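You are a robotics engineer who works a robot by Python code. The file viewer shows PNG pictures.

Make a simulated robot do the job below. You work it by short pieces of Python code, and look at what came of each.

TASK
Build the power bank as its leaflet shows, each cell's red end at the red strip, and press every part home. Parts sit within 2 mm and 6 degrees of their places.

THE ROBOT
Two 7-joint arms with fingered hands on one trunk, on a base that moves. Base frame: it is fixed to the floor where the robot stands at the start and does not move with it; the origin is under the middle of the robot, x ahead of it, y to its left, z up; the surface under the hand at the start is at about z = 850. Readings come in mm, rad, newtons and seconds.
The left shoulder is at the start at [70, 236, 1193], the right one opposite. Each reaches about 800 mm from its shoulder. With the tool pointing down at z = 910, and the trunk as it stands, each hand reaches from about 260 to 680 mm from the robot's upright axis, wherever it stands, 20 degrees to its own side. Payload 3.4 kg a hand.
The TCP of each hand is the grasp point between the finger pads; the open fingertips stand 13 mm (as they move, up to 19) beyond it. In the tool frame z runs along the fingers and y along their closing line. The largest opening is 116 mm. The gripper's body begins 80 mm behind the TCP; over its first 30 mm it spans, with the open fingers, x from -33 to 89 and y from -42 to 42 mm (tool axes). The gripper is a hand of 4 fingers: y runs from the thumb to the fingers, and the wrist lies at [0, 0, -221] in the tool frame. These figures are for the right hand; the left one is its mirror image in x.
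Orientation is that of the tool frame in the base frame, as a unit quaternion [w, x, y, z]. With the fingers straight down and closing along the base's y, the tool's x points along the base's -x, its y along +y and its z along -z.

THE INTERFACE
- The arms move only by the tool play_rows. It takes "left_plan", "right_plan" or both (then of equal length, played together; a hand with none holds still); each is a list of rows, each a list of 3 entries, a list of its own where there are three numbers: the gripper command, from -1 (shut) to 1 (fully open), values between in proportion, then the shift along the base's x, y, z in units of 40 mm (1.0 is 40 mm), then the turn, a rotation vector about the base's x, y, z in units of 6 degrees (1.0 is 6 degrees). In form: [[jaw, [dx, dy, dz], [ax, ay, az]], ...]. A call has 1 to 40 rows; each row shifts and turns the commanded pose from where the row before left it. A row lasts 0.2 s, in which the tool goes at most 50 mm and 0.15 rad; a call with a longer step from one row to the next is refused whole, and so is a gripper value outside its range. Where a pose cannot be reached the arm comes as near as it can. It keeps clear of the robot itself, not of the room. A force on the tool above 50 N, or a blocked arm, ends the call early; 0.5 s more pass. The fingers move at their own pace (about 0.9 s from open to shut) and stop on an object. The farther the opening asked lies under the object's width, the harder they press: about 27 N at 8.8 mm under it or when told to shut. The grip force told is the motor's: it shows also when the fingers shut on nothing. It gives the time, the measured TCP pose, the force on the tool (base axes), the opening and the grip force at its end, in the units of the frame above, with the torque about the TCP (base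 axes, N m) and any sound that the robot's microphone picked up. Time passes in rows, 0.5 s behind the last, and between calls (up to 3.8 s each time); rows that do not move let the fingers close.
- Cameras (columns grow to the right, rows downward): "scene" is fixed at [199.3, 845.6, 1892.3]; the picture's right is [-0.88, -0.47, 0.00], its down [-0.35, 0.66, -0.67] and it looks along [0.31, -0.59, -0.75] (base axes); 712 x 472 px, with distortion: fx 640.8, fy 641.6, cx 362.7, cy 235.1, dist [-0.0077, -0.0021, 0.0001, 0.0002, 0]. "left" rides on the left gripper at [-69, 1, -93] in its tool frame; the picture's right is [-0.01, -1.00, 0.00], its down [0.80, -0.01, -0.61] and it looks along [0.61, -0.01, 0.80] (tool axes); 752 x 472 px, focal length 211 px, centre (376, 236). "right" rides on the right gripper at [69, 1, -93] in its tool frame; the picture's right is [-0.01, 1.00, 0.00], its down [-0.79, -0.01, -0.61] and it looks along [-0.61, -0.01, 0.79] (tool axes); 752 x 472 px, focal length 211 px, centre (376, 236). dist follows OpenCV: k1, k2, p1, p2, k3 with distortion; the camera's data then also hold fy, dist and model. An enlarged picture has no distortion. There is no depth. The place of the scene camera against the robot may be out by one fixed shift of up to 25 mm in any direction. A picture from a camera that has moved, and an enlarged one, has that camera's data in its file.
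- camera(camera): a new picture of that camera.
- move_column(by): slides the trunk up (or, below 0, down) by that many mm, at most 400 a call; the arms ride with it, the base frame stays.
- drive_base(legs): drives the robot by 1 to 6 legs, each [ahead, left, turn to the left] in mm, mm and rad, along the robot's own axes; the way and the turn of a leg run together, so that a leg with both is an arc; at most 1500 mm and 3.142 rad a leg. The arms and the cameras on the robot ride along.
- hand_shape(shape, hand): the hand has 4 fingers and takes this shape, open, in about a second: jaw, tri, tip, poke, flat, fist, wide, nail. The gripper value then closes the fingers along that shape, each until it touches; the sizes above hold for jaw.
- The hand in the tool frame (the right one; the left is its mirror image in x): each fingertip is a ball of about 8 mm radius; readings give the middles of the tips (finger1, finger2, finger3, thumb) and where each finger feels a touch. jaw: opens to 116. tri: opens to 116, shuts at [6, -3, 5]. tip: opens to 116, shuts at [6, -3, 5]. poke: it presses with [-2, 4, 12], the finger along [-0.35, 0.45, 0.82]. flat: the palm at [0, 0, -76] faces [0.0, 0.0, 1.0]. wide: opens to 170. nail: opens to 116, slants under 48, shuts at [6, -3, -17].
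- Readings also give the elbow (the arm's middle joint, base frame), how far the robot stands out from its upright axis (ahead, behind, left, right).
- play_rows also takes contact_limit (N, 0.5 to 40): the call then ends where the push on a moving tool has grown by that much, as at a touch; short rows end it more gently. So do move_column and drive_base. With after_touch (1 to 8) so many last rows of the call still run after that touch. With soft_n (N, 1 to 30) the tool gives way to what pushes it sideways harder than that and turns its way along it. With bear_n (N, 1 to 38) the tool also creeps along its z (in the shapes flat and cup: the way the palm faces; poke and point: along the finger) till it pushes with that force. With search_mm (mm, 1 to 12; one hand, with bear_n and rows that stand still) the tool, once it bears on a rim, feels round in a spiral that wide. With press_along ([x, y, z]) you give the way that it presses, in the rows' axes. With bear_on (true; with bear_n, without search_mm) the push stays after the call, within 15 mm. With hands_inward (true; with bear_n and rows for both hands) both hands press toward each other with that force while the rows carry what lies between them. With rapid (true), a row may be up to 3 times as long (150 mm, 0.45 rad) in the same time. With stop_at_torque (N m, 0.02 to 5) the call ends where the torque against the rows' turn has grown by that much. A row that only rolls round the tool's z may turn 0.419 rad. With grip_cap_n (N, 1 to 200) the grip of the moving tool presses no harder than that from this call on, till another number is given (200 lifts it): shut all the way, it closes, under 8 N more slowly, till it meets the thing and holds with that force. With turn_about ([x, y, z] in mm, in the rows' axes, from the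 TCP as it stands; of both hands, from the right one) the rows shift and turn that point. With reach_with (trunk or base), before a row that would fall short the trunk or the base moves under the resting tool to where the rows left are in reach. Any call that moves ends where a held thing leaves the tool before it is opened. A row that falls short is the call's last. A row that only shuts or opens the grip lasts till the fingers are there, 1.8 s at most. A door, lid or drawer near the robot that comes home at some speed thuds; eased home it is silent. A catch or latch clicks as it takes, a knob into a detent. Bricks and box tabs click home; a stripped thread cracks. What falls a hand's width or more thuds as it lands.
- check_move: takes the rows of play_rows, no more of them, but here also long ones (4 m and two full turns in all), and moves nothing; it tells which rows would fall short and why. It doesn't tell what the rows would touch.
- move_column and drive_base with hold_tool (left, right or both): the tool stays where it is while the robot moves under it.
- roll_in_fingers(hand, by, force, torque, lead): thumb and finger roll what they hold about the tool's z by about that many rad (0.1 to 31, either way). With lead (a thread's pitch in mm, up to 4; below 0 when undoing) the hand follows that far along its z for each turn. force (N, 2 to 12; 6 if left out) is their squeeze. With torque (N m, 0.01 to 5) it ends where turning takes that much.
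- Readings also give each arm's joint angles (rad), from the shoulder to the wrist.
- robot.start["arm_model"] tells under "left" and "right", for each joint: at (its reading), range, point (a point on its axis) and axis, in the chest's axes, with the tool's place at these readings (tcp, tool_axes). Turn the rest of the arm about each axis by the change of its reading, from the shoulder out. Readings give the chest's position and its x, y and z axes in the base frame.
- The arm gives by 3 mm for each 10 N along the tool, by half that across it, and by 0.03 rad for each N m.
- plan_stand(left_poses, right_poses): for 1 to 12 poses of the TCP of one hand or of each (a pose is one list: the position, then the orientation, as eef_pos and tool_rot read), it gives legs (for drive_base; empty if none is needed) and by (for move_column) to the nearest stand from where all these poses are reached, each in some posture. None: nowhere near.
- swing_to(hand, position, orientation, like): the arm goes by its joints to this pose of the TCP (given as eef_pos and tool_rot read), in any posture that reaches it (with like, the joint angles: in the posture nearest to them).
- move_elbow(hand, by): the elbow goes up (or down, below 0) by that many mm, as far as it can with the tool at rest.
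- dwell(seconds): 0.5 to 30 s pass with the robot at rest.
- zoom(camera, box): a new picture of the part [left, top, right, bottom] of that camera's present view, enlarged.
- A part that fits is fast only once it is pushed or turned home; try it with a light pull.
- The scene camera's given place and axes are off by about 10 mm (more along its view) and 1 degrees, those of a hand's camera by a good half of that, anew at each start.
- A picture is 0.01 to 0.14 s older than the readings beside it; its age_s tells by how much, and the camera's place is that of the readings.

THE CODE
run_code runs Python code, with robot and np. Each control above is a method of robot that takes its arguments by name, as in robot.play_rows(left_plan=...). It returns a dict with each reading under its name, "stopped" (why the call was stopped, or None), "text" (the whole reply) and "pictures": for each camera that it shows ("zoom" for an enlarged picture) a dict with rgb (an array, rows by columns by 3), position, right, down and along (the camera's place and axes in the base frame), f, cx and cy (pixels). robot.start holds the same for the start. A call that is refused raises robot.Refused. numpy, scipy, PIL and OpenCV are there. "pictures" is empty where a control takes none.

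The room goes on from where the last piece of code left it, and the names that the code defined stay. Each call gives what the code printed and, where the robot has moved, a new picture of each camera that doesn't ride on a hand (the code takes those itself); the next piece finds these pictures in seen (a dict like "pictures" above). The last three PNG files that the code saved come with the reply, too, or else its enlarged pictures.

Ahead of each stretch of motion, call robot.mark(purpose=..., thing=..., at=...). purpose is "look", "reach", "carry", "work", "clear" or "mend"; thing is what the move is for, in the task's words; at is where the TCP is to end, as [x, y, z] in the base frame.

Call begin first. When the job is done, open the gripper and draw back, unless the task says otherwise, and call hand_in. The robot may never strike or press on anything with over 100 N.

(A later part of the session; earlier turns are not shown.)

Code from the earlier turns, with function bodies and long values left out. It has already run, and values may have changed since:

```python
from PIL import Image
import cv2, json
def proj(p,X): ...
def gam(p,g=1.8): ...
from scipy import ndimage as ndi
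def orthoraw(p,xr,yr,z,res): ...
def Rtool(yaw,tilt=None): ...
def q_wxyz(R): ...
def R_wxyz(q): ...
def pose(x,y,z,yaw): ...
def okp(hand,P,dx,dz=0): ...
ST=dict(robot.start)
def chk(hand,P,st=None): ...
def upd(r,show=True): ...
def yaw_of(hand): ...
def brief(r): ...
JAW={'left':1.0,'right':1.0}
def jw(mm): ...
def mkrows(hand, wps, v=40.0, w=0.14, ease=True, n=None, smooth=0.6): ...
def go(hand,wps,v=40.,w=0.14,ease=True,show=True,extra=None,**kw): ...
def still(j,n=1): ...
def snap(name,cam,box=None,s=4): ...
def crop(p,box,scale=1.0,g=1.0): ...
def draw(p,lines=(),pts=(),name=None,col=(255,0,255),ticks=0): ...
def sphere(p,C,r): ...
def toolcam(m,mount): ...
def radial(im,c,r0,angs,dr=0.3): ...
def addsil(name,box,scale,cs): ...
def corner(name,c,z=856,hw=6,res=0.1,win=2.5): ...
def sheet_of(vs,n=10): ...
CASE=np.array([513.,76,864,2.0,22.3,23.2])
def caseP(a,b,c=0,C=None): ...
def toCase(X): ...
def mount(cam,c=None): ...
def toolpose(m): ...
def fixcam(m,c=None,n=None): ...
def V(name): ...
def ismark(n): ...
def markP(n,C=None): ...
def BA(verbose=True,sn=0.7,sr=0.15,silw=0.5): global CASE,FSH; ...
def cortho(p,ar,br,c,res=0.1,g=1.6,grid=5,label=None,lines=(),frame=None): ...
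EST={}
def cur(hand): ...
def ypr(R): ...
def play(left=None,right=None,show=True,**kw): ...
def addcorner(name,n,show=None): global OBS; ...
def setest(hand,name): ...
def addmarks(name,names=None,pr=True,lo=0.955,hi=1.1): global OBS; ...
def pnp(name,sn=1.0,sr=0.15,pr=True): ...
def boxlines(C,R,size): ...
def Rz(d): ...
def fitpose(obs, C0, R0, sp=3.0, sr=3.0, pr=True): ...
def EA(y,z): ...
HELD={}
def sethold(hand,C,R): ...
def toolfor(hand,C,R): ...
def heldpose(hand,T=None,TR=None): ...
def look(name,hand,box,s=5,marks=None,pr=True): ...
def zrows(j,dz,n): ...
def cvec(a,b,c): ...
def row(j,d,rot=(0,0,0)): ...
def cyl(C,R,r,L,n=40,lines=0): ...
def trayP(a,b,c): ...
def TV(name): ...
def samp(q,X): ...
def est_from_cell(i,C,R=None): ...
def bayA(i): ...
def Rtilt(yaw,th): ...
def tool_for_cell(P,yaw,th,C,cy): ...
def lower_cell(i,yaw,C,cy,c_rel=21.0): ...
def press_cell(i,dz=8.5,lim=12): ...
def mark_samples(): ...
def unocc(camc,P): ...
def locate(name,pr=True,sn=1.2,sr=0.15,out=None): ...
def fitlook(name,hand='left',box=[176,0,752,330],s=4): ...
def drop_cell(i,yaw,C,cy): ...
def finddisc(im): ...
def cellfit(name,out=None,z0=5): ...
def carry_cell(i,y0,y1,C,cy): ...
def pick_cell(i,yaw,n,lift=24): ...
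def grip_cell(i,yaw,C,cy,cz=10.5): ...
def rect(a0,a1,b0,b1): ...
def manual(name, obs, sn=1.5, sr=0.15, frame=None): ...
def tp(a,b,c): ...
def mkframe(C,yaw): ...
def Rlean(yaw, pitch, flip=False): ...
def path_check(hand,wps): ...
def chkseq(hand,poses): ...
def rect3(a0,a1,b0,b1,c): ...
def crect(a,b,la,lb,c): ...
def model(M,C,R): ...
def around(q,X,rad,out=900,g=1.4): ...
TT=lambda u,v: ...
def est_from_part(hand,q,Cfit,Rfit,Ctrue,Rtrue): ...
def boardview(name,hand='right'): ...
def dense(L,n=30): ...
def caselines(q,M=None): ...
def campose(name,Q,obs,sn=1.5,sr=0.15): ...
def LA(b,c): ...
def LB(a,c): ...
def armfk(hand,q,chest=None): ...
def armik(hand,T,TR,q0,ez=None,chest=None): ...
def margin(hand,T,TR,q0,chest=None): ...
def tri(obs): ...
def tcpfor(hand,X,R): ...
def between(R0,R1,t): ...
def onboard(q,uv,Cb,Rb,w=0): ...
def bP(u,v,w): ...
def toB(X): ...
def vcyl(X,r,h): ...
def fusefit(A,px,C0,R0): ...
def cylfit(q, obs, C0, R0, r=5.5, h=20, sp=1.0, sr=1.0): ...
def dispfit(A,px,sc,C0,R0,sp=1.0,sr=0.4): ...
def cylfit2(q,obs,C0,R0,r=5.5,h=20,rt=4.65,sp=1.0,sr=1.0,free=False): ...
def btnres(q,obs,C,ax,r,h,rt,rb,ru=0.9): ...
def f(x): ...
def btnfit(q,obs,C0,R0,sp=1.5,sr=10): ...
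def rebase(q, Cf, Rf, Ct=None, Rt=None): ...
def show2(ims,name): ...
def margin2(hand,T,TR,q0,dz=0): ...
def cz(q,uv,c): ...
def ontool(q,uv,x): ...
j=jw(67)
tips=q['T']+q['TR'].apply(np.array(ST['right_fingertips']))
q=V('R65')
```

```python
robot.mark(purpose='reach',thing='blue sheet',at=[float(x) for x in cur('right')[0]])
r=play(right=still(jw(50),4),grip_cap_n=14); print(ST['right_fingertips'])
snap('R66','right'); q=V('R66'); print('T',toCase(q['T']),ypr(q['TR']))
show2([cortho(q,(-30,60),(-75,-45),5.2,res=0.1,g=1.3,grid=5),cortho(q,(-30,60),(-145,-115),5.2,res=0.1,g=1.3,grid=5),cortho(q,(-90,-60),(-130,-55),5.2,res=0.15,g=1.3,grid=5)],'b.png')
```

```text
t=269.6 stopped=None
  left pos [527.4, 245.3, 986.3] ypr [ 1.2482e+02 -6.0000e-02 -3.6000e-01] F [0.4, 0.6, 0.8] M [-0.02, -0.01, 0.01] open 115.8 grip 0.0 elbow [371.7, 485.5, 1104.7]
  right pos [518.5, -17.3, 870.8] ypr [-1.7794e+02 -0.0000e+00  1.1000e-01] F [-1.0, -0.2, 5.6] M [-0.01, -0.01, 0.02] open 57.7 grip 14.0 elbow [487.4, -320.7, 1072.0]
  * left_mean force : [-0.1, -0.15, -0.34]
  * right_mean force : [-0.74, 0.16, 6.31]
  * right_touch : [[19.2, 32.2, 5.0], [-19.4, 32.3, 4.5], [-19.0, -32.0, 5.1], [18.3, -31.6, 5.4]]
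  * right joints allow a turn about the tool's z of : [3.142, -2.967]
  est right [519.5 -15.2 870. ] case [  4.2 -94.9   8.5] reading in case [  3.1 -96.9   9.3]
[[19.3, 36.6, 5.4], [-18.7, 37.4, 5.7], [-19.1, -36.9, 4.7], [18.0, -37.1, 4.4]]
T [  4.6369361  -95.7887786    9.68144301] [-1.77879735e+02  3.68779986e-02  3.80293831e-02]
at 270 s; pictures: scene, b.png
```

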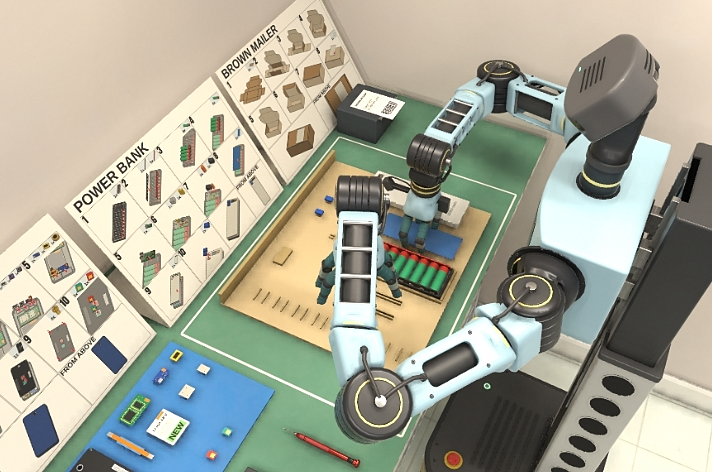

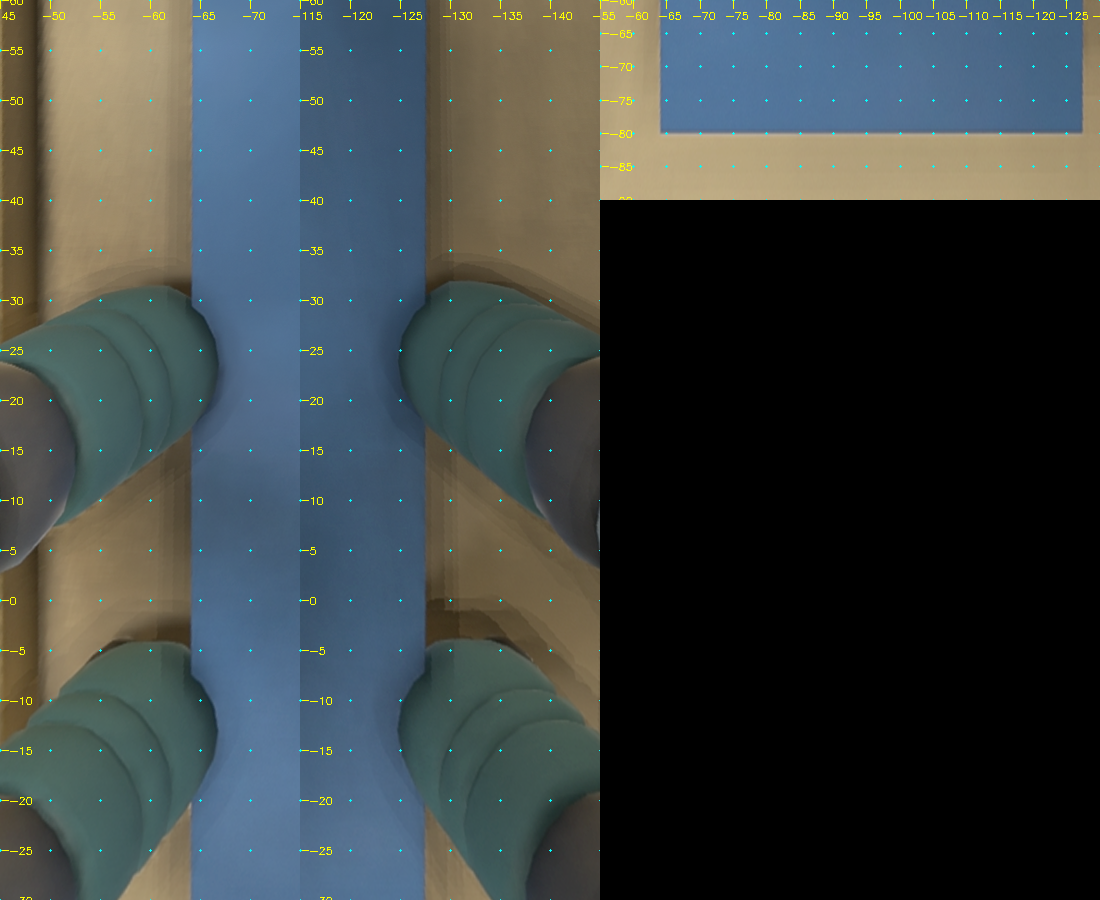

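```python
robot.mark(purpose='carry',thing='blue sheet',at=[float(x) for x in caseP(0,0,32.5)])
j=jw(50)
r=play(right=zrows(j,3,1)+zrows(j,6,1)+zrows(j,10,1)+zrows(j,10,1)+zrows(j,4,1)); print(ST['right_fingertips'])
snap('R67','right'); snap('L67','left'); q=V('R67'); print('T',toCase(q['T']),ypr(q['TR']))
cs=toCase(q['T'])[2]-4.5
show2([cortho(q,(-90,85),(-135,-55),cs,res=0.2,g=1.3,grid=10),draw(around(V('L67'),caseP(30,-70,30),90,1100,1.3),ticks=100)],'b.png')
```

```text
t=271.1 stopped=None
  left pos [527.6, 245.2, 986.3] ypr [ 1.2482e+02 -6.0000e-02 -3.6000e-01] F [0.3, 0.3, 1.0] M [0.02, -0.01, 0.02] open 115.8 grip 0.0 elbow [370.6, 485.2, 1105.9]
  right pos [518.6, -17.5, 902.2] ypr [-1.7794e+02 -0.0000e+00  1.1000e-01] F [0.3, 0.1, -0.2] M [0.02, 0.0, 0.02] open 43.5 grip 0.9 elbow [492.6, -320.5, 1083.4]
  * right_touch : [None, [-16.0, 29.6, 11.8], None, None]
  * right joints allow a turn about the tool's z of : [2.967, -2.967]
  est right [519.5 -15.2 903. ] case [  4.2 -94.9  41.5] reading in case [  3.2 -97.1  40.7]
[[19.1, 27.8, 3.9], [-18.9, 28.5, 4.1], [-18.3, -29.1, 4.8], [18.5, -29.8, 3.9]]
T [  3.63304778 -96.22701898  40.17614491] [-1.77908408e+02  3.97459278e-02  1.65449481e-01]
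at 271 s; pictures: scene, b.png
```

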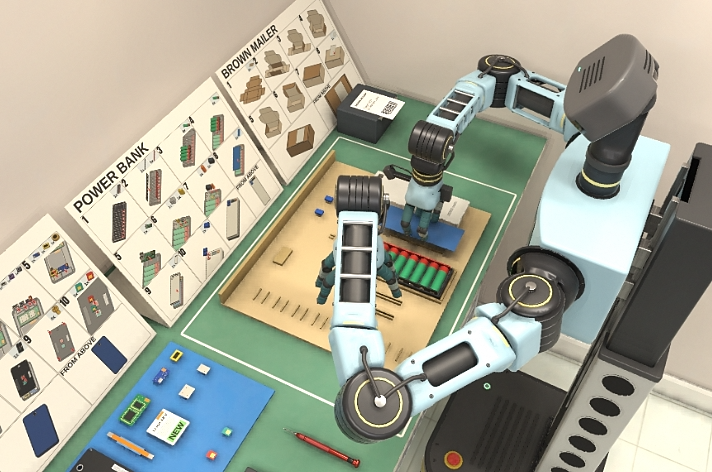

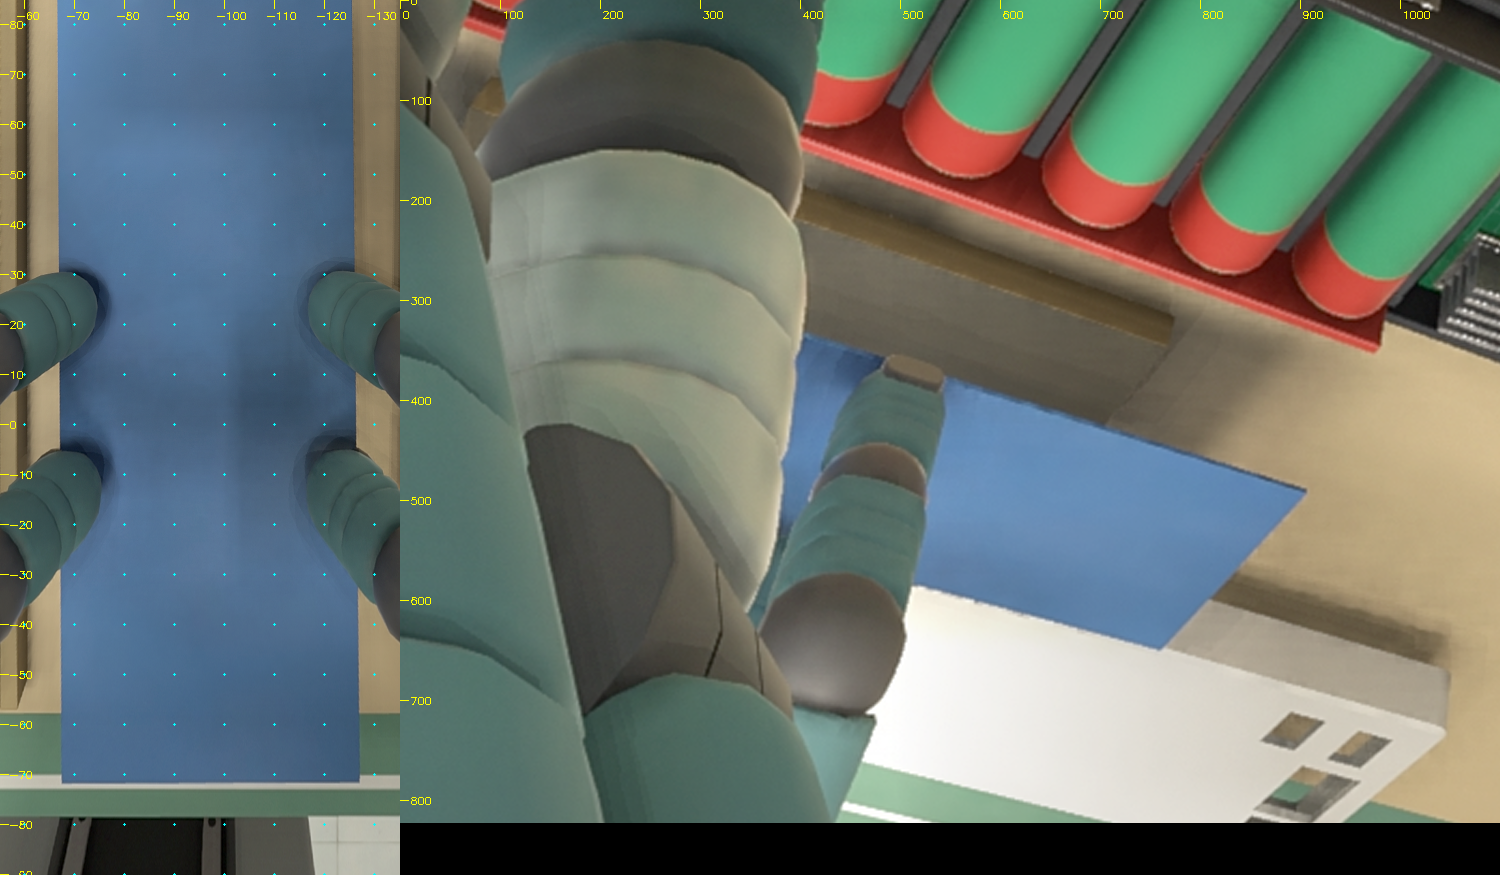

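```python
snap('R68','right',[230,130,530,330],6); snap('L68','left')
q=V('R68'); tips=q['T']+q['TR'].apply(np.array(ST['right_fingertips']))
ims=[draw(around(q,t,14,600,1.4)) for t in (tips[2],tips[1])]; ims2=[draw(around(q,t,14,600,1.4)) for t in (tips[3],tips[0])]
Image.fromarray(np.vstack([np.hstack([cv2.resize(i,(600,450)) for i in ims2]),np.hstack([cv2.resize(i,(600,450)) for i in ims])])).save('a.png')
draw(around(V('L68'),tips[3]+[0,0,-5],22,800,1.4),name='b.png')
s=snap('S37','scene',[385,195,470,265],6); Image.fromarray(cv2.resize(gam(s['rgb'],1.3),None,fx=2.5,fy=2.5,interpolation=cv2.INTER_CUBIC)).save('c.png')
def sheetfit(name,C0,R0,pr=True):
    q=V(name); im=q['rgb'].astype(float); blue=im[...,2]-0.5*(im[...,0]+im[...,1])
    obs=[]
    def edgepts(P0,P1,nrm,ts):
        for t in ts:
            M=np.array(P0)*(1-t)+np.array(P1)*t; s=np.linspace(-5,5,201)
            uv=proj(q,C0+R0.apply(M+np.outer(s,nrm)))
            if uv.min()<2 or uv[:,0].max()>im.shape[1]-3 or uv[:,1].max()>im.shape[0]-3: continue
            v=ndi.map_coordinates(blue,[uv[:,1]-0.5,uv[:,0]-0.5],order=1); hi=np.median(v[:20])
            if hi<15: continue
            k=np.argmax(v<hi*0.5)
            if k<10: continue
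            lo=v[min(k+12,200)]; thr=(hi+min(lo,0))/2; k=np.argmax(v<thr)
            if k<10: continue
            w=(v[k-1]-thr)/(v[k-1]-v[k]); obs.append((q,(P0,P1),uv[k-1]*(1-w)+uv[k]*w))
    L,W=86.9,31.9
    ts=np.r_[np.linspace(0.01,0.18,6),np.linspace(0.7,0.98,8)]
    edgepts((-L,W,0),(L,W,0),(0,1,0),ts); edgepts((-L,-W,0),(L,-W,0),(0,-1,0),ts); edgepts((-L,-W,0),(-L,W,0),(-1,0,0),np.linspace(.1,.9,7)); edgepts((L,-W,0),(L,W,0),(1,0,0),np.linspace(.1,.9,7))
    return fitpose(obs,C0,R0,sp=5,sr=5,pr=pr)
Cs,Rs=sheetfit('R67',caseP(4.5,-96.5,28.5),Rz(CASE[3])); q=V('R67'); print(q['TR'].inv().apply(Cs-q['T']))
snap('R69','right'); Cs,Rs=sheetfit('R69',Cs,Rs); q=V('R69'); print(q['TR'].inv().apply(Cs-q['T']))
```

```text
pos(case) [  5.7  -96.26  28.29] ypr(case) [ 0.46  0.42 -0.21] sd [0.26 0.05 0.1  0.24 0.09 0.03]
 res [ 0.04 -0.04 -0.04  0.01  0.01  0.02  0.01  0.   -0.   -0.01 -0.    0.
  0.    0.   -0.05  0.04  0.03 -0.01 -0.01  0.01  0.01  0.01 -0.    0.01
 -0.01 -0.01 -0.02 -0.01  0.    0.01  0.02 -0.03 -0.    0.01]
[2.06252628e+00 6.62303814e-03 1.18883082e+01]
pos(case) [  5.77 -96.27  28.3 ] ypr(case) [ 0.46  0.44 -0.2 ] sd [0.26 0.05 0.1  0.23 0.09 0.03]
 res [ 0.03 -0.02 -0.04  0.    0.01  0.01 -0.    0.01  0.   -0.    0.   -0.
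 -0.   -0.01  0.03  0.02 -0.01 -0.02 -0.01  0.    0.01 -0.    0.01 -0.01
 -0.   -0.   -0.    0.    0.01  0.01 -0.03  0.01  0.  ]
[ 2.1284411   0.01327697 11.87498772]
at 271 s; pictures: a.png, b.png, c.png
```

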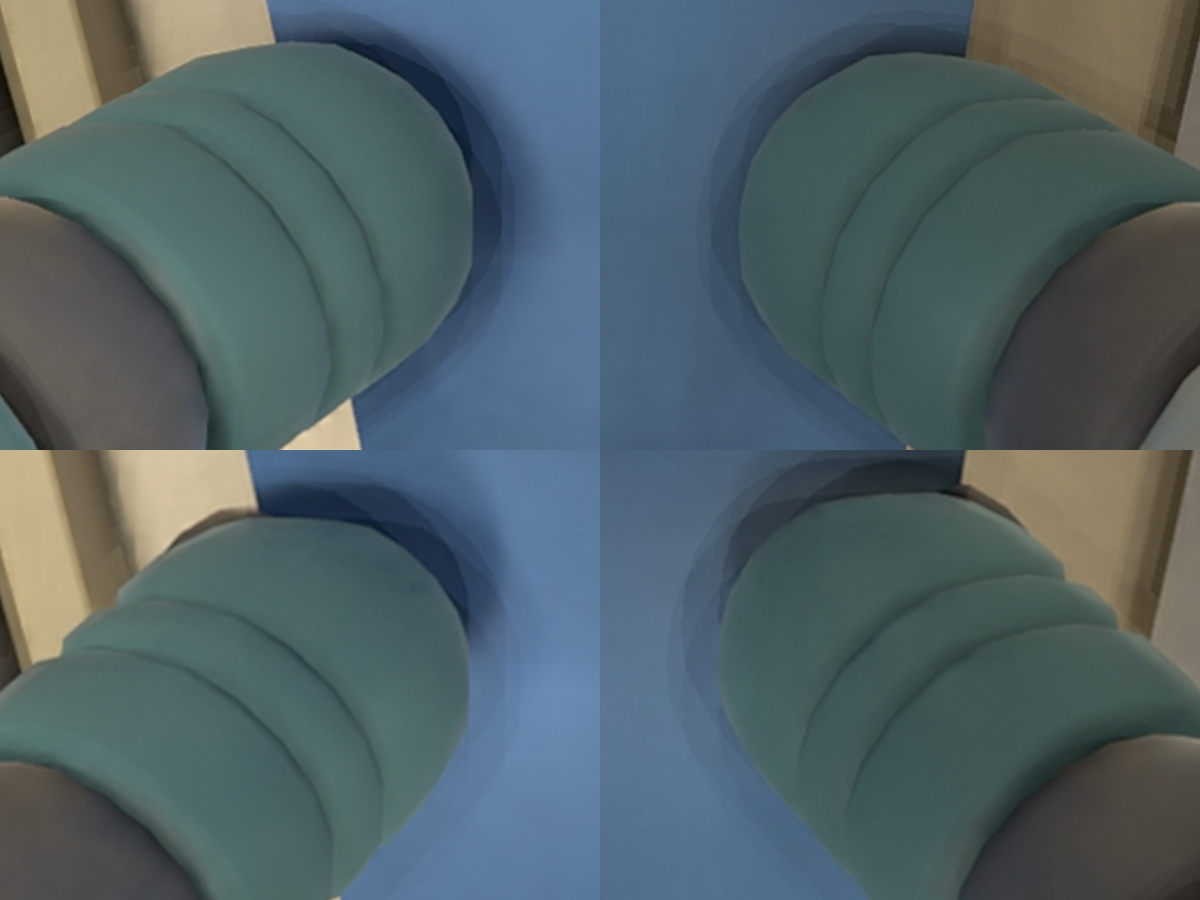

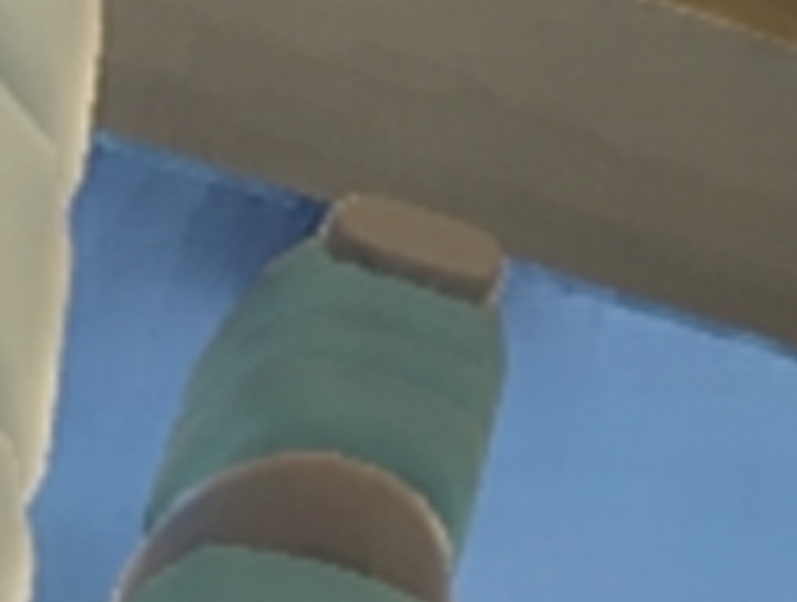

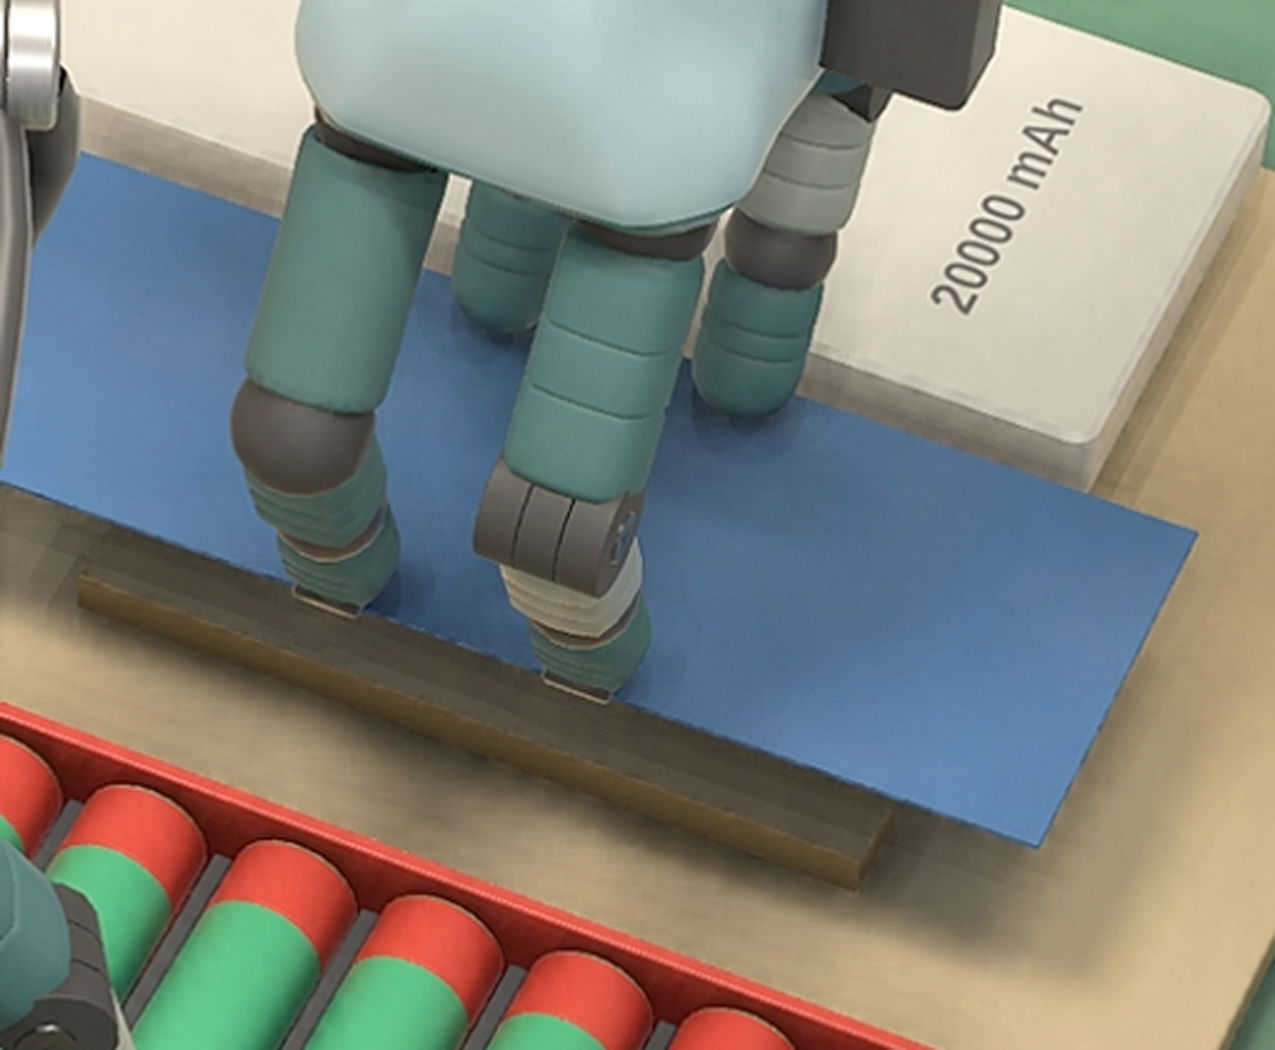

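```python
q=V('R69'); HELD['right']=(q['TR'].inv().apply(Cs-q['T']),q['TR'].inv()*Rs)
EST['right']=((q['T']+np.array(ST['right_eef_pos']))/2,q['TR']); pr,Rr=cur('right')
TRr,RR=toolfor('right',caseP(0,0.5,26),Rz(CASE[3]))
r=go('right',[(TRr+[0,-25,4],RR,None),(TRr,RR,None)],v=12,w=0.05); print(ST['right_fingertips'])
snap('R70','right'); snap('L70','left'); q=V('R70'); print('T',toCase(q['T']),ypr(q['TR']))
Cq,Rq=heldpose('right',q['T'],q['TR']); Cs,Rs=sheetfit('R70',Cq,Rq); print(q['TR'].inv().apply(Cs-q['T']))
Qf=crop(q,[500,0,2500,1500],0.7,1.2); draw(Qf,caselines(Qf),name='a.png',ticks=100)
Q2=around(V('L70'),caseP(60,0,22),70,1200,1.2); draw(Q2,caselines(Q2),name='b.png',ticks=100)
```

```text
t=271.8 stopped=stopped in row 2 (right hand): the held thing left the tool; the commanded pose is now the measured one
  left pos [527.6, 245.1, 986.3] ypr [ 1.2482e+02 -6.0000e-02 -3.6000e-01] F [0.7, 0.0, 0.7] M [0.01, 0.0, -0.04] open 115.8 grip 0.0 elbow [370.6, 485.2, 1105.9]
  right pos [519.1, -17.8, 901.7] ypr [-1.7794e+02 -0.0000e+00  1.1000e-01] F [0.7, -0.2, -0.6] M [0.02, 0.01, -0.01] open 50.2 grip 0.2 elbow [490.9, -319.2, 1080.6]
  * right joints allow a turn about the tool's z of : [2.967, -2.967]
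  * stopped in row 2 (right hand) : the held thing left the tool; the commanded pose is now the measured one
  est right [519.1 -17.8 901.7] case [  3.7 -97.5  40.2] reading in case [  3.7 -97.5  40.2]
[[19.2, 31.5, 3.6], [-18.8, 33.2, 3.7], [-19.0, -33.5, 4.2], [19.0, -33.7, 3.6]]
T [  4.01937572 -96.52830725  39.77871603] [-1.77902783e+02  3.77274562e-02  1.53890097e-01]
pos(case) [   6.18 -100.71   26.77] ypr(case) [ 0.67  0.37 -0.85] sd [5.   1.71 4.88 4.96 4.79 1.49]
 res [-0.    0.01  0.02 -0.   -0.02]
[ 2.14215584  4.15663463 13.02216118]
at 272 s; pictures: scene, a.png, b.png
```

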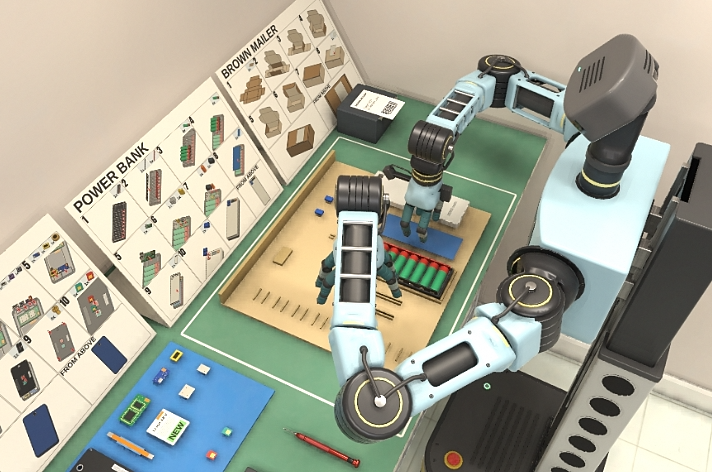

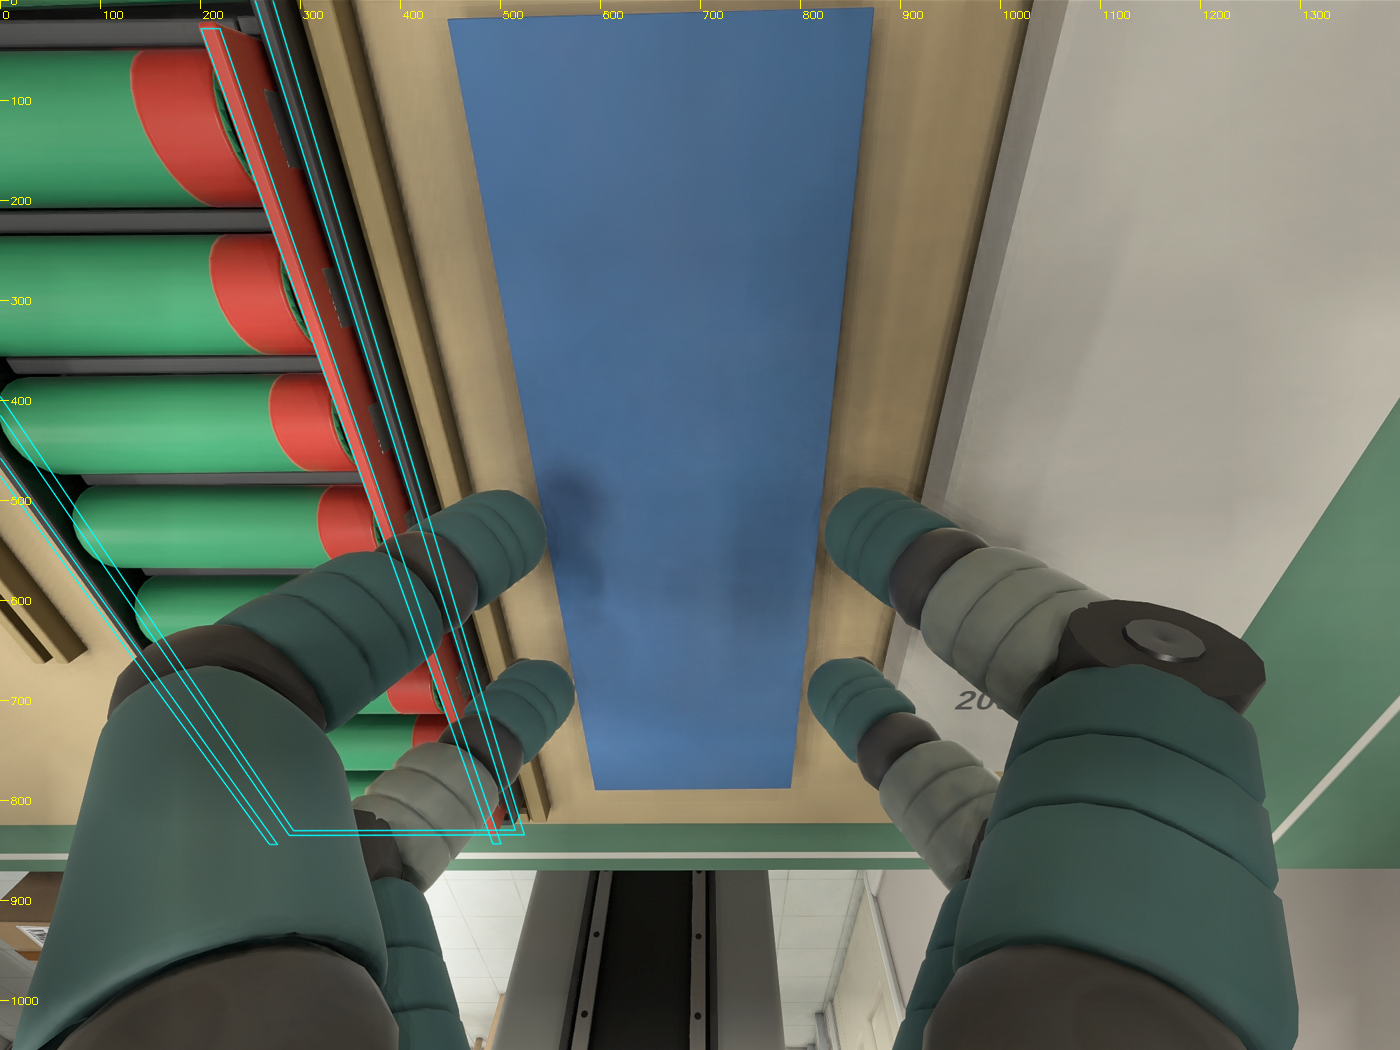

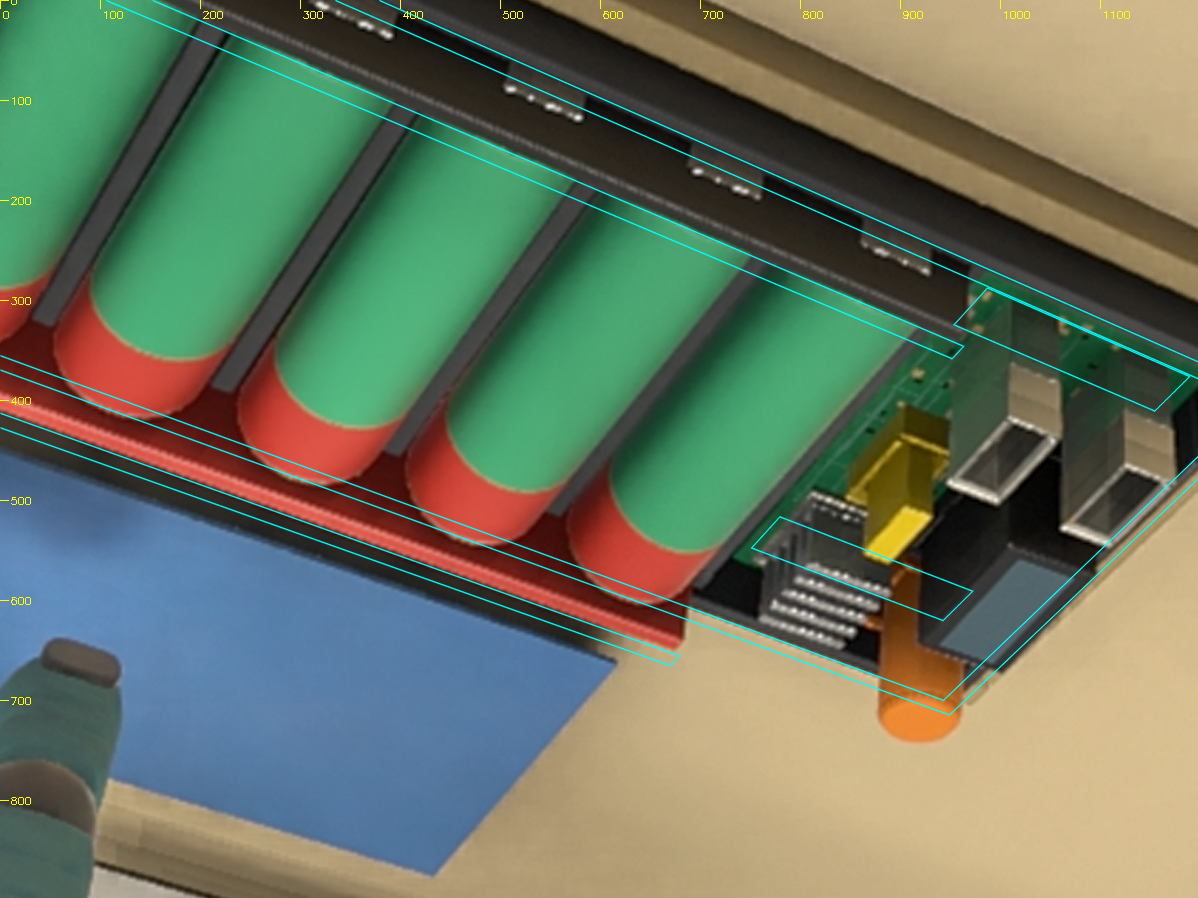

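```python
print([cz(Qf,uv,5.2) for uv in [(447,19),(874,7),(791,788),(595,790)]])
Cs,Rs=sheetfit('R70',caseP(4,-93.5,5.2),Rz(CASE[3]+0.5)); print('T',toCase(q['T']))
```

```text
[array([ 91.08, -61.7 ,   5.2 ]), array([  91.96, -124.63,    5.2 ]), array([ -79.23, -126.96,    5.2 ]), array([-79.93, -63.91,   5.2 ])]
pos(case) [  5.14 -94.24   3.55] ypr(case) [ 0.74 -0.08 -0.06] sd [0.27 0.05 0.13 0.25 0.11 0.03]
 res [ 0.02 -0.01 -0.01  0.    0.   -0.02 -0.   -0.    0.    0.01 -0.01  0.
  0.01 -0.04 -0.01  0.    0.01  0.03  0.01  0.02  0.01 -0.    0.01 -0.
 -0.02 -0.02 -0.    0.01  0.   -0.01  0.01 -0.01  0.  ]
T [  4.01937572 -96.52830725  39.77871603]
at 272 s; pictures: none, as the robot has not moved
```

```python
EST['right']=(q['T'].copy(),q['TR'])
RR=Rtool(CASE[3]+180.74); TRr=Cs+[0,0,12.3]
robot.mark(purpose='mend',thing='blue sheet',at=[float(x) for x in TRr])
j=jw(49)
rows=mkrows('right',[(TRr+[0,0,10],RR,j),(TRr+[0,0,2],RR,j)],v=8)+zrows(j,-4.5,4)
JAW['right']=jw(50)
rows=[[jw(50),w[1],w[2]] for w in rows]
r=play(right=rows,contact_limit=2.5); print(ST['right_fingertips'])
snap('R71','right'); q=V('R71'); Cs,Rs=sheetfit('R71',Cs,Rs); print('T',toCase(q['T']),q['TR'].inv().apply(Cs-q['T']),(q['TR'].inv()*Rs).as_euler('ZYX',degrees=True))
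```

```text
t=274.2 stopped=None
  left pos [527.6, 245.2, 986.2] ypr [ 1.2482e+02 -6.0000e-02 -3.6000e-01] F [-1.0, 0.0, -0.1] M [0.01, 0.0, 0.01] open 115.8 grip 0.0 elbow [370.6, 485.2, 1105.9]
  right pos [519.5, -14.3, 878.6] ypr [-1.7748e+02 -1.0000e-02  2.3000e-01] F [0.9, -0.6, 1.8] M [-0.04, -0.02, 0.01] open 50.5 grip 0.1 elbow [488.2, -317.6, 1071.0]
  * right_touch : [[18.8, 31.8, 11.6], [-17.8, 33.4, 12.7], None, None]
  * right joints allow a turn about the tool's z of : [3.142, -2.967]
  est right [520.4 -14.5 874.8] case [  5.1 -94.2  13.4] reading in case [  4.2 -94.   17.1]
[[19.2, 31.5, 3.6], [-18.8, 33.2, 3.7], [-19.0, -33.5, 4.2], [19.0, -33.7, 3.6]]
pos(case) [  4.38 -94.35   4.52] ypr(case) [ 0.64 -0.01  0.  ] sd [0.26 0.05 0.1  0.24 0.09 0.03]
 res [ 0.03 -0.    0.01 -0.02 -0.01  0.   -0.01  0.   -0.01 -0.   -0.    0.
  0.01 -0.01 -0.02  0.   -0.    0.03  0.    0.03 -0.    0.02  0.   -0.01
 -0.01 -0.02  0.    0.01  0.02 -0.04 -0.02 -0.    0.03]
T [  3.51567424 -93.68971765  16.16467648] [ 0.86871598  0.62899998 11.64270679] [-6.72685135e-02  4.35087150e-02 -1.79783940e+02]
at 274 s; pictures: scene, 3007_zoom.png, 3008_zoom.png, 3009_zoom.png
```

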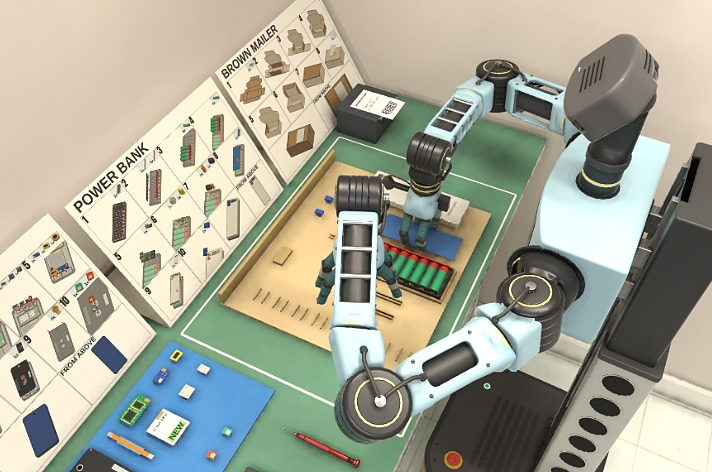

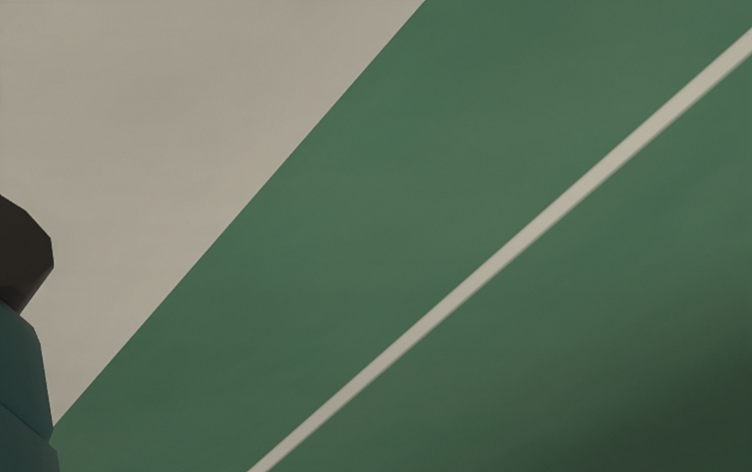

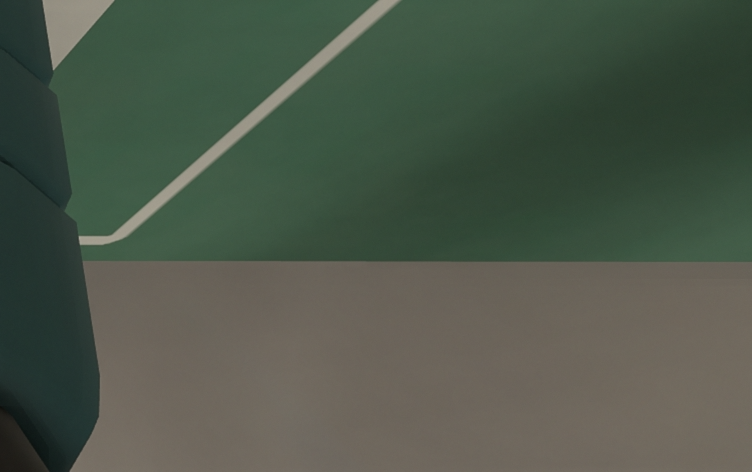

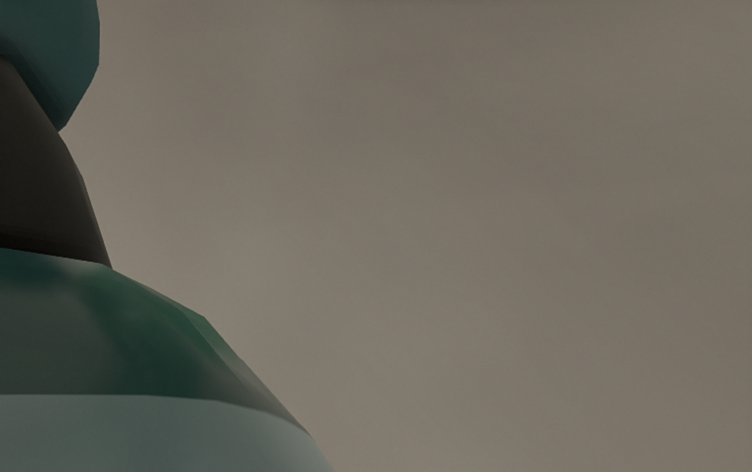

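```python
r=play(right=[row(jw(50),cvec(0,-0.4,-1.2))]+still(-1,4),grip_cap_n=6); print(ST['right_fingertips'])
snap('R72','right'); q=V('R72'); Cs,Rs=sheetfit('R72',Cs,Rs,pr=False); print('T',toCase(q['T']),q['TR'].inv().apply(Cs-q['T']),(q['TR'].inv()*Rs).as_euler('ZYX',degrees=True))
tips=q['T']+q['TR'].apply(np.array(ST['right_fingertips']))
show2([draw(around(q,t,14,600,1.4)) for t in (tips[2],tips[1])],'a.png')
```

```text
t=275.5 stopped=None
  left pos [527.3, 245.3, 986.2] ypr [ 1.2482e+02 -6.0000e-02 -3.6000e-01] F [0.2, 0.9, -0.7] M [0.02, 0.01, -0.03] open 115.8 grip 0.0 elbow [371.9, 488.0, 1103.8]
  right pos [519.8, -14.5, 878.7] ypr [-1.7748e+02 -0.0000e+00  1.1000e-01] F [-0.8, 0.4, 6.7] M [0.02, -0.05, -0.01] open 40.1 grip 6.3 elbow [490.6, -317.9, 1070.2]
  * left_mean force : [-0.14, 0.02, 0.39]
  * right_mean force : [-0.22, -0.01, 8.01]
  * right_touch : [[15.9, 30.9, 12.7], [-21.8, 31.3, 13.1], [-15.8, -30.6, 12.6], [16.3, -30.4, 11.5]]
  * right joints allow a turn about the tool's z of : [3.142, -2.967]
  est right [519.8 -14.5 878.7] case [  4.5 -94.2  17.2] reading in case [  4.5 -94.2  17.2]
[[19.1, 29.3, 4.8], [-18.8, 28.4, 4.2], [-18.9, -28.1, 5.8], [18.6, -28.6, 5.1]]
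T [  3.71958738 -94.0748664   16.2776439 ] [ 0.70196688  0.41722541 11.8045268 ] [ 1.02973929e-02 -2.92939058e-02 -1.79862637e+02]
at 276 s; pictures: scene, a.png
```

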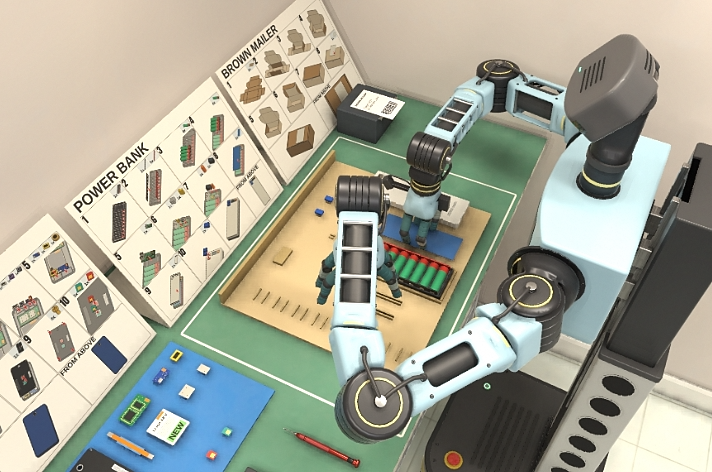

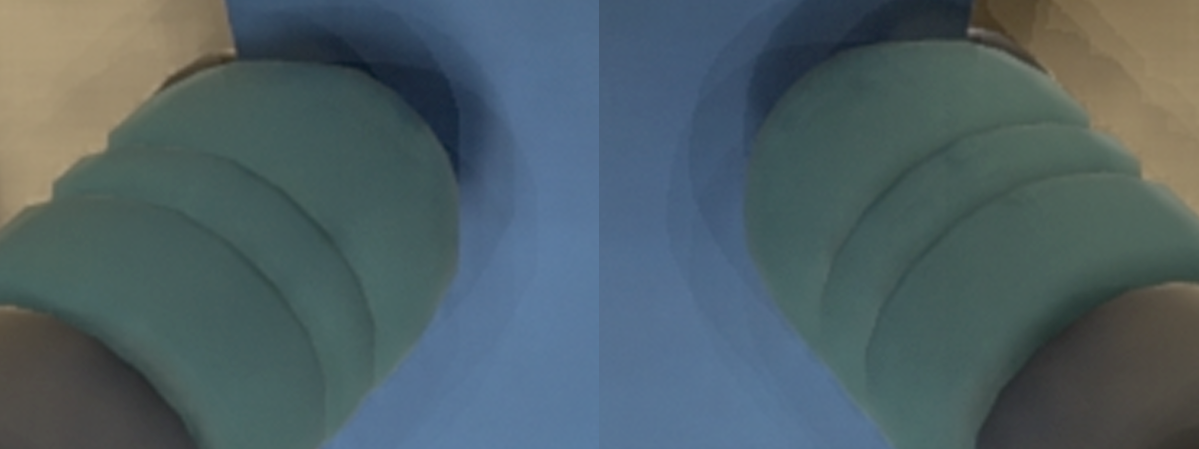

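```python
robot.mark(purpose='carry',thing='blue sheet',at=[float(x) for x in caseP(0,0,33)])
r=play(right=zrows(-1,3,1)+zrows(-1,5,1)); print(ST['right_fingertips'])
snap('R73','right'); q=V('R73'); Cq=q['T']+q['TR'].apply([0.7,0.4,11.8]); Cs,Rs=sheetfit('R73',Cq,Rs,pr=False); print('T',toCase(q['T']),'sheet',toCase(Cs),q['TR'].inv().apply(Cs-q['T']),(q['TR'].inv()*Rs).as_euler('ZYX',degrees=True))
tips=q['T']+q['TR'].apply(np.array(ST['right_fingertips']))
show2([draw(around(q,t,14,600,1.4)) for t in (tips[2],tips[1])],'a.png')
```

```text
t=276.4 stopped=None
  left pos [527.5, 245.2, 986.4] ypr [ 1.2482e+02 -6.0000e-02 -3.6000e-01] F [1.1, 1.1, -0.2] M [0.0, -0.02, -0.01] open 115.8 grip 0.1 elbow [372.6, 487.0, 1105.4]
  right pos [518.3, -14.7, 882.3] ypr [-1.7748e+02 -1.0000e-02  2.3000e-01] F [0.4, 0.9, -0.1] M [0.01, 0.0, 0.0] open 40.0 grip 5.8 elbow [491.0, -317.7, 1075.6]
  * right_touch : [[20.8, 30.4, 12.4], [-15.6, 30.9, 12.0], [-14.6, -29.5, 12.6], [20.8, -29.9, 12.0]]
  * right joints allow a turn about the tool's z of : [3.142, -2.967]
  est right [518.3 -14.7 882.3] case [  3.  -94.3  20.8] reading in case [  3.  -94.3  20.8]
[[19.3, 28.9, 5.3], [-18.8, 28.4, 4.2], [-19.1, -27.7, 3.6], [19.4, -27.1, 4.2]]
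T [  5.07697818 -93.30555294  22.30027603] sheet [  5.8084987  -93.9423507   10.94769207] [ 0.73777395  0.61699316 11.35327289] [-3.82013128e-02 -2.96350046e-02 -1.79859333e+02]
at 276 s; pictures: scene, a.png
```

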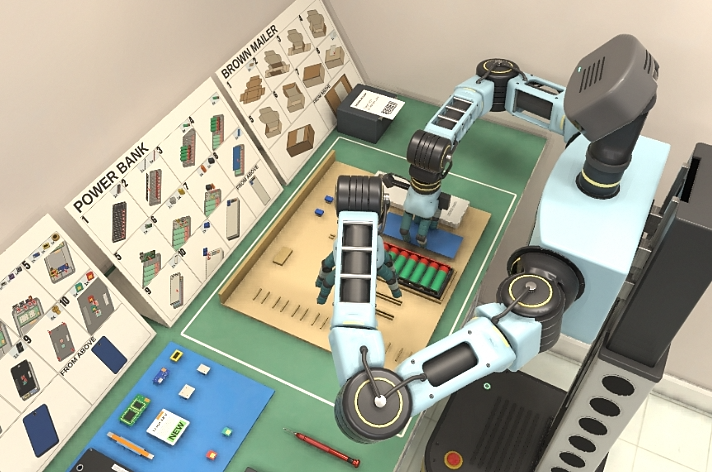

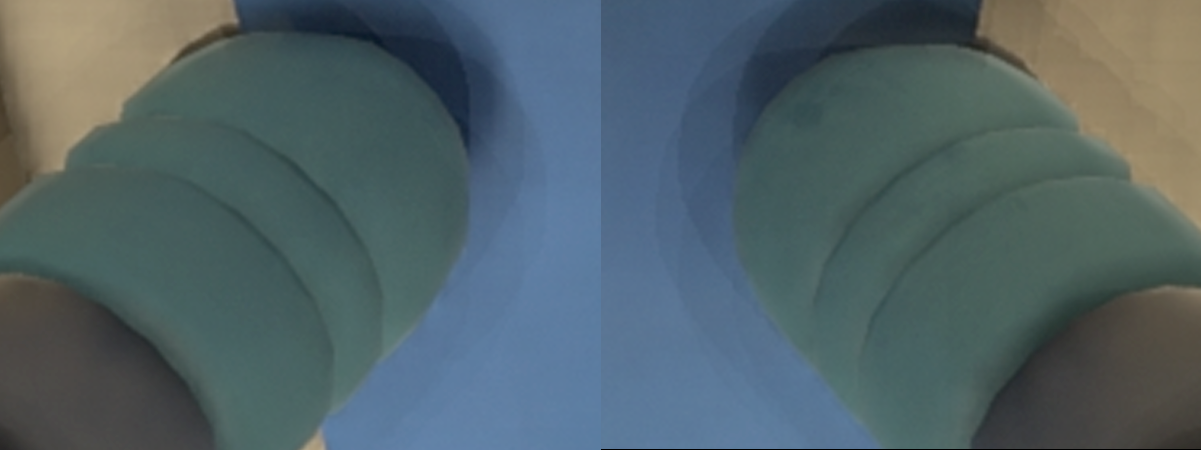

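```python
HELD['right']=(q['TR'].inv().apply(Cs-q['T']),q['TR'].inv()*Rs)
EST['right']=(q['T'].copy(),q['TR']); pr,Rr=cur('right')
TRr,RR=toolfor('right',caseP(0,0.5,25.5),Rz(CASE[3]))
r=go('right',[(pr+[-1,2,21],Rr,None),(TRr+[0,-20,7],RR,None),(TRr,RR,None)],v=14,w=0.05); print(ST['right_fingertips'])
snap('R74','right'); snap('L74','left'); q=V('R74'); print('T',toCase(q['T']),ypr(q['TR']))
Cq,Rq=heldpose('right',q['T'],q['TR']); Cs,Rs=sheetfit('R74',Cq,Rq); print(q['TR'].inv().apply(Cs-q['T']))
Qf=crop(q,[500,0,2500,1500],0.7,1.2); draw(Qf,caselines(Qf),name='a.png',ticks=100)
Q2=around(V('L74'),caseP(60,0,22),70,1200,1.2); draw(Q2,name='b.png',ticks=100)
```

```text
t=278.7 stopped=None
  left pos [527.6, 245.4, 986.2] ypr [ 1.2482e+02 -6.0000e-02 -3.6000e-01] F [0.3, 0.7, 0.3] M [-0.01, -0.01, -0.01] open 115.8 grip 0.1 elbow [372.1, 490.1, 1103.7]
  right pos [509.6, 78.4, 898.0] ypr [-1.7794e+02  0.0000e+00 -1.1000e-01] F [0.8, 0.3, 0.0] M [0.01, -0.03, 0.02] open 35.1 grip 6.1 elbow [504.6, -225.1, 1081.0]
  * right_touch : [[15.8, 27.7, 11.4], [-20.5, 28.9, 10.7], [-15.0, -31.8, 12.1], [16.2, -22.3, 10.5]]
  * right joints allow a turn about the tool's z of : [2.967, -2.967]
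  est right [511.3  80.6 898.3] case [-0.7  1.1 36.9] reading in case [-2.6 -1.  36.5]
[[19.2, 23.6, 3.6], [-18.6, 26.2, 3.7], [-19.2, -28.9, 5.1], [18.7, -20.9, 2.4]]
T [-0.08219442 -0.89784237 37.42458311] [-1.77864583e+02 -7.81304725e-02 -2.11736238e-01]
pos(case) [ 1.3   0.28 19.93] ypr(case) [ 3.38  5.24 -0.02] sd [0.37 0.36 0.9  0.35 0.7  0.26]
 res [ 0.79  0.41  0.12 -0.2  -0.5  -0.89  0.09  0.04  0.03 -0.   -0.03 -0.03
 -0.03 -0.02  0.03  0.01 -0.01 -0.03 -0.    0.03]
[ 1.41335353 -1.10849068 17.4956858 ]
at 279 s; pictures: scene, a.png, b.png
```

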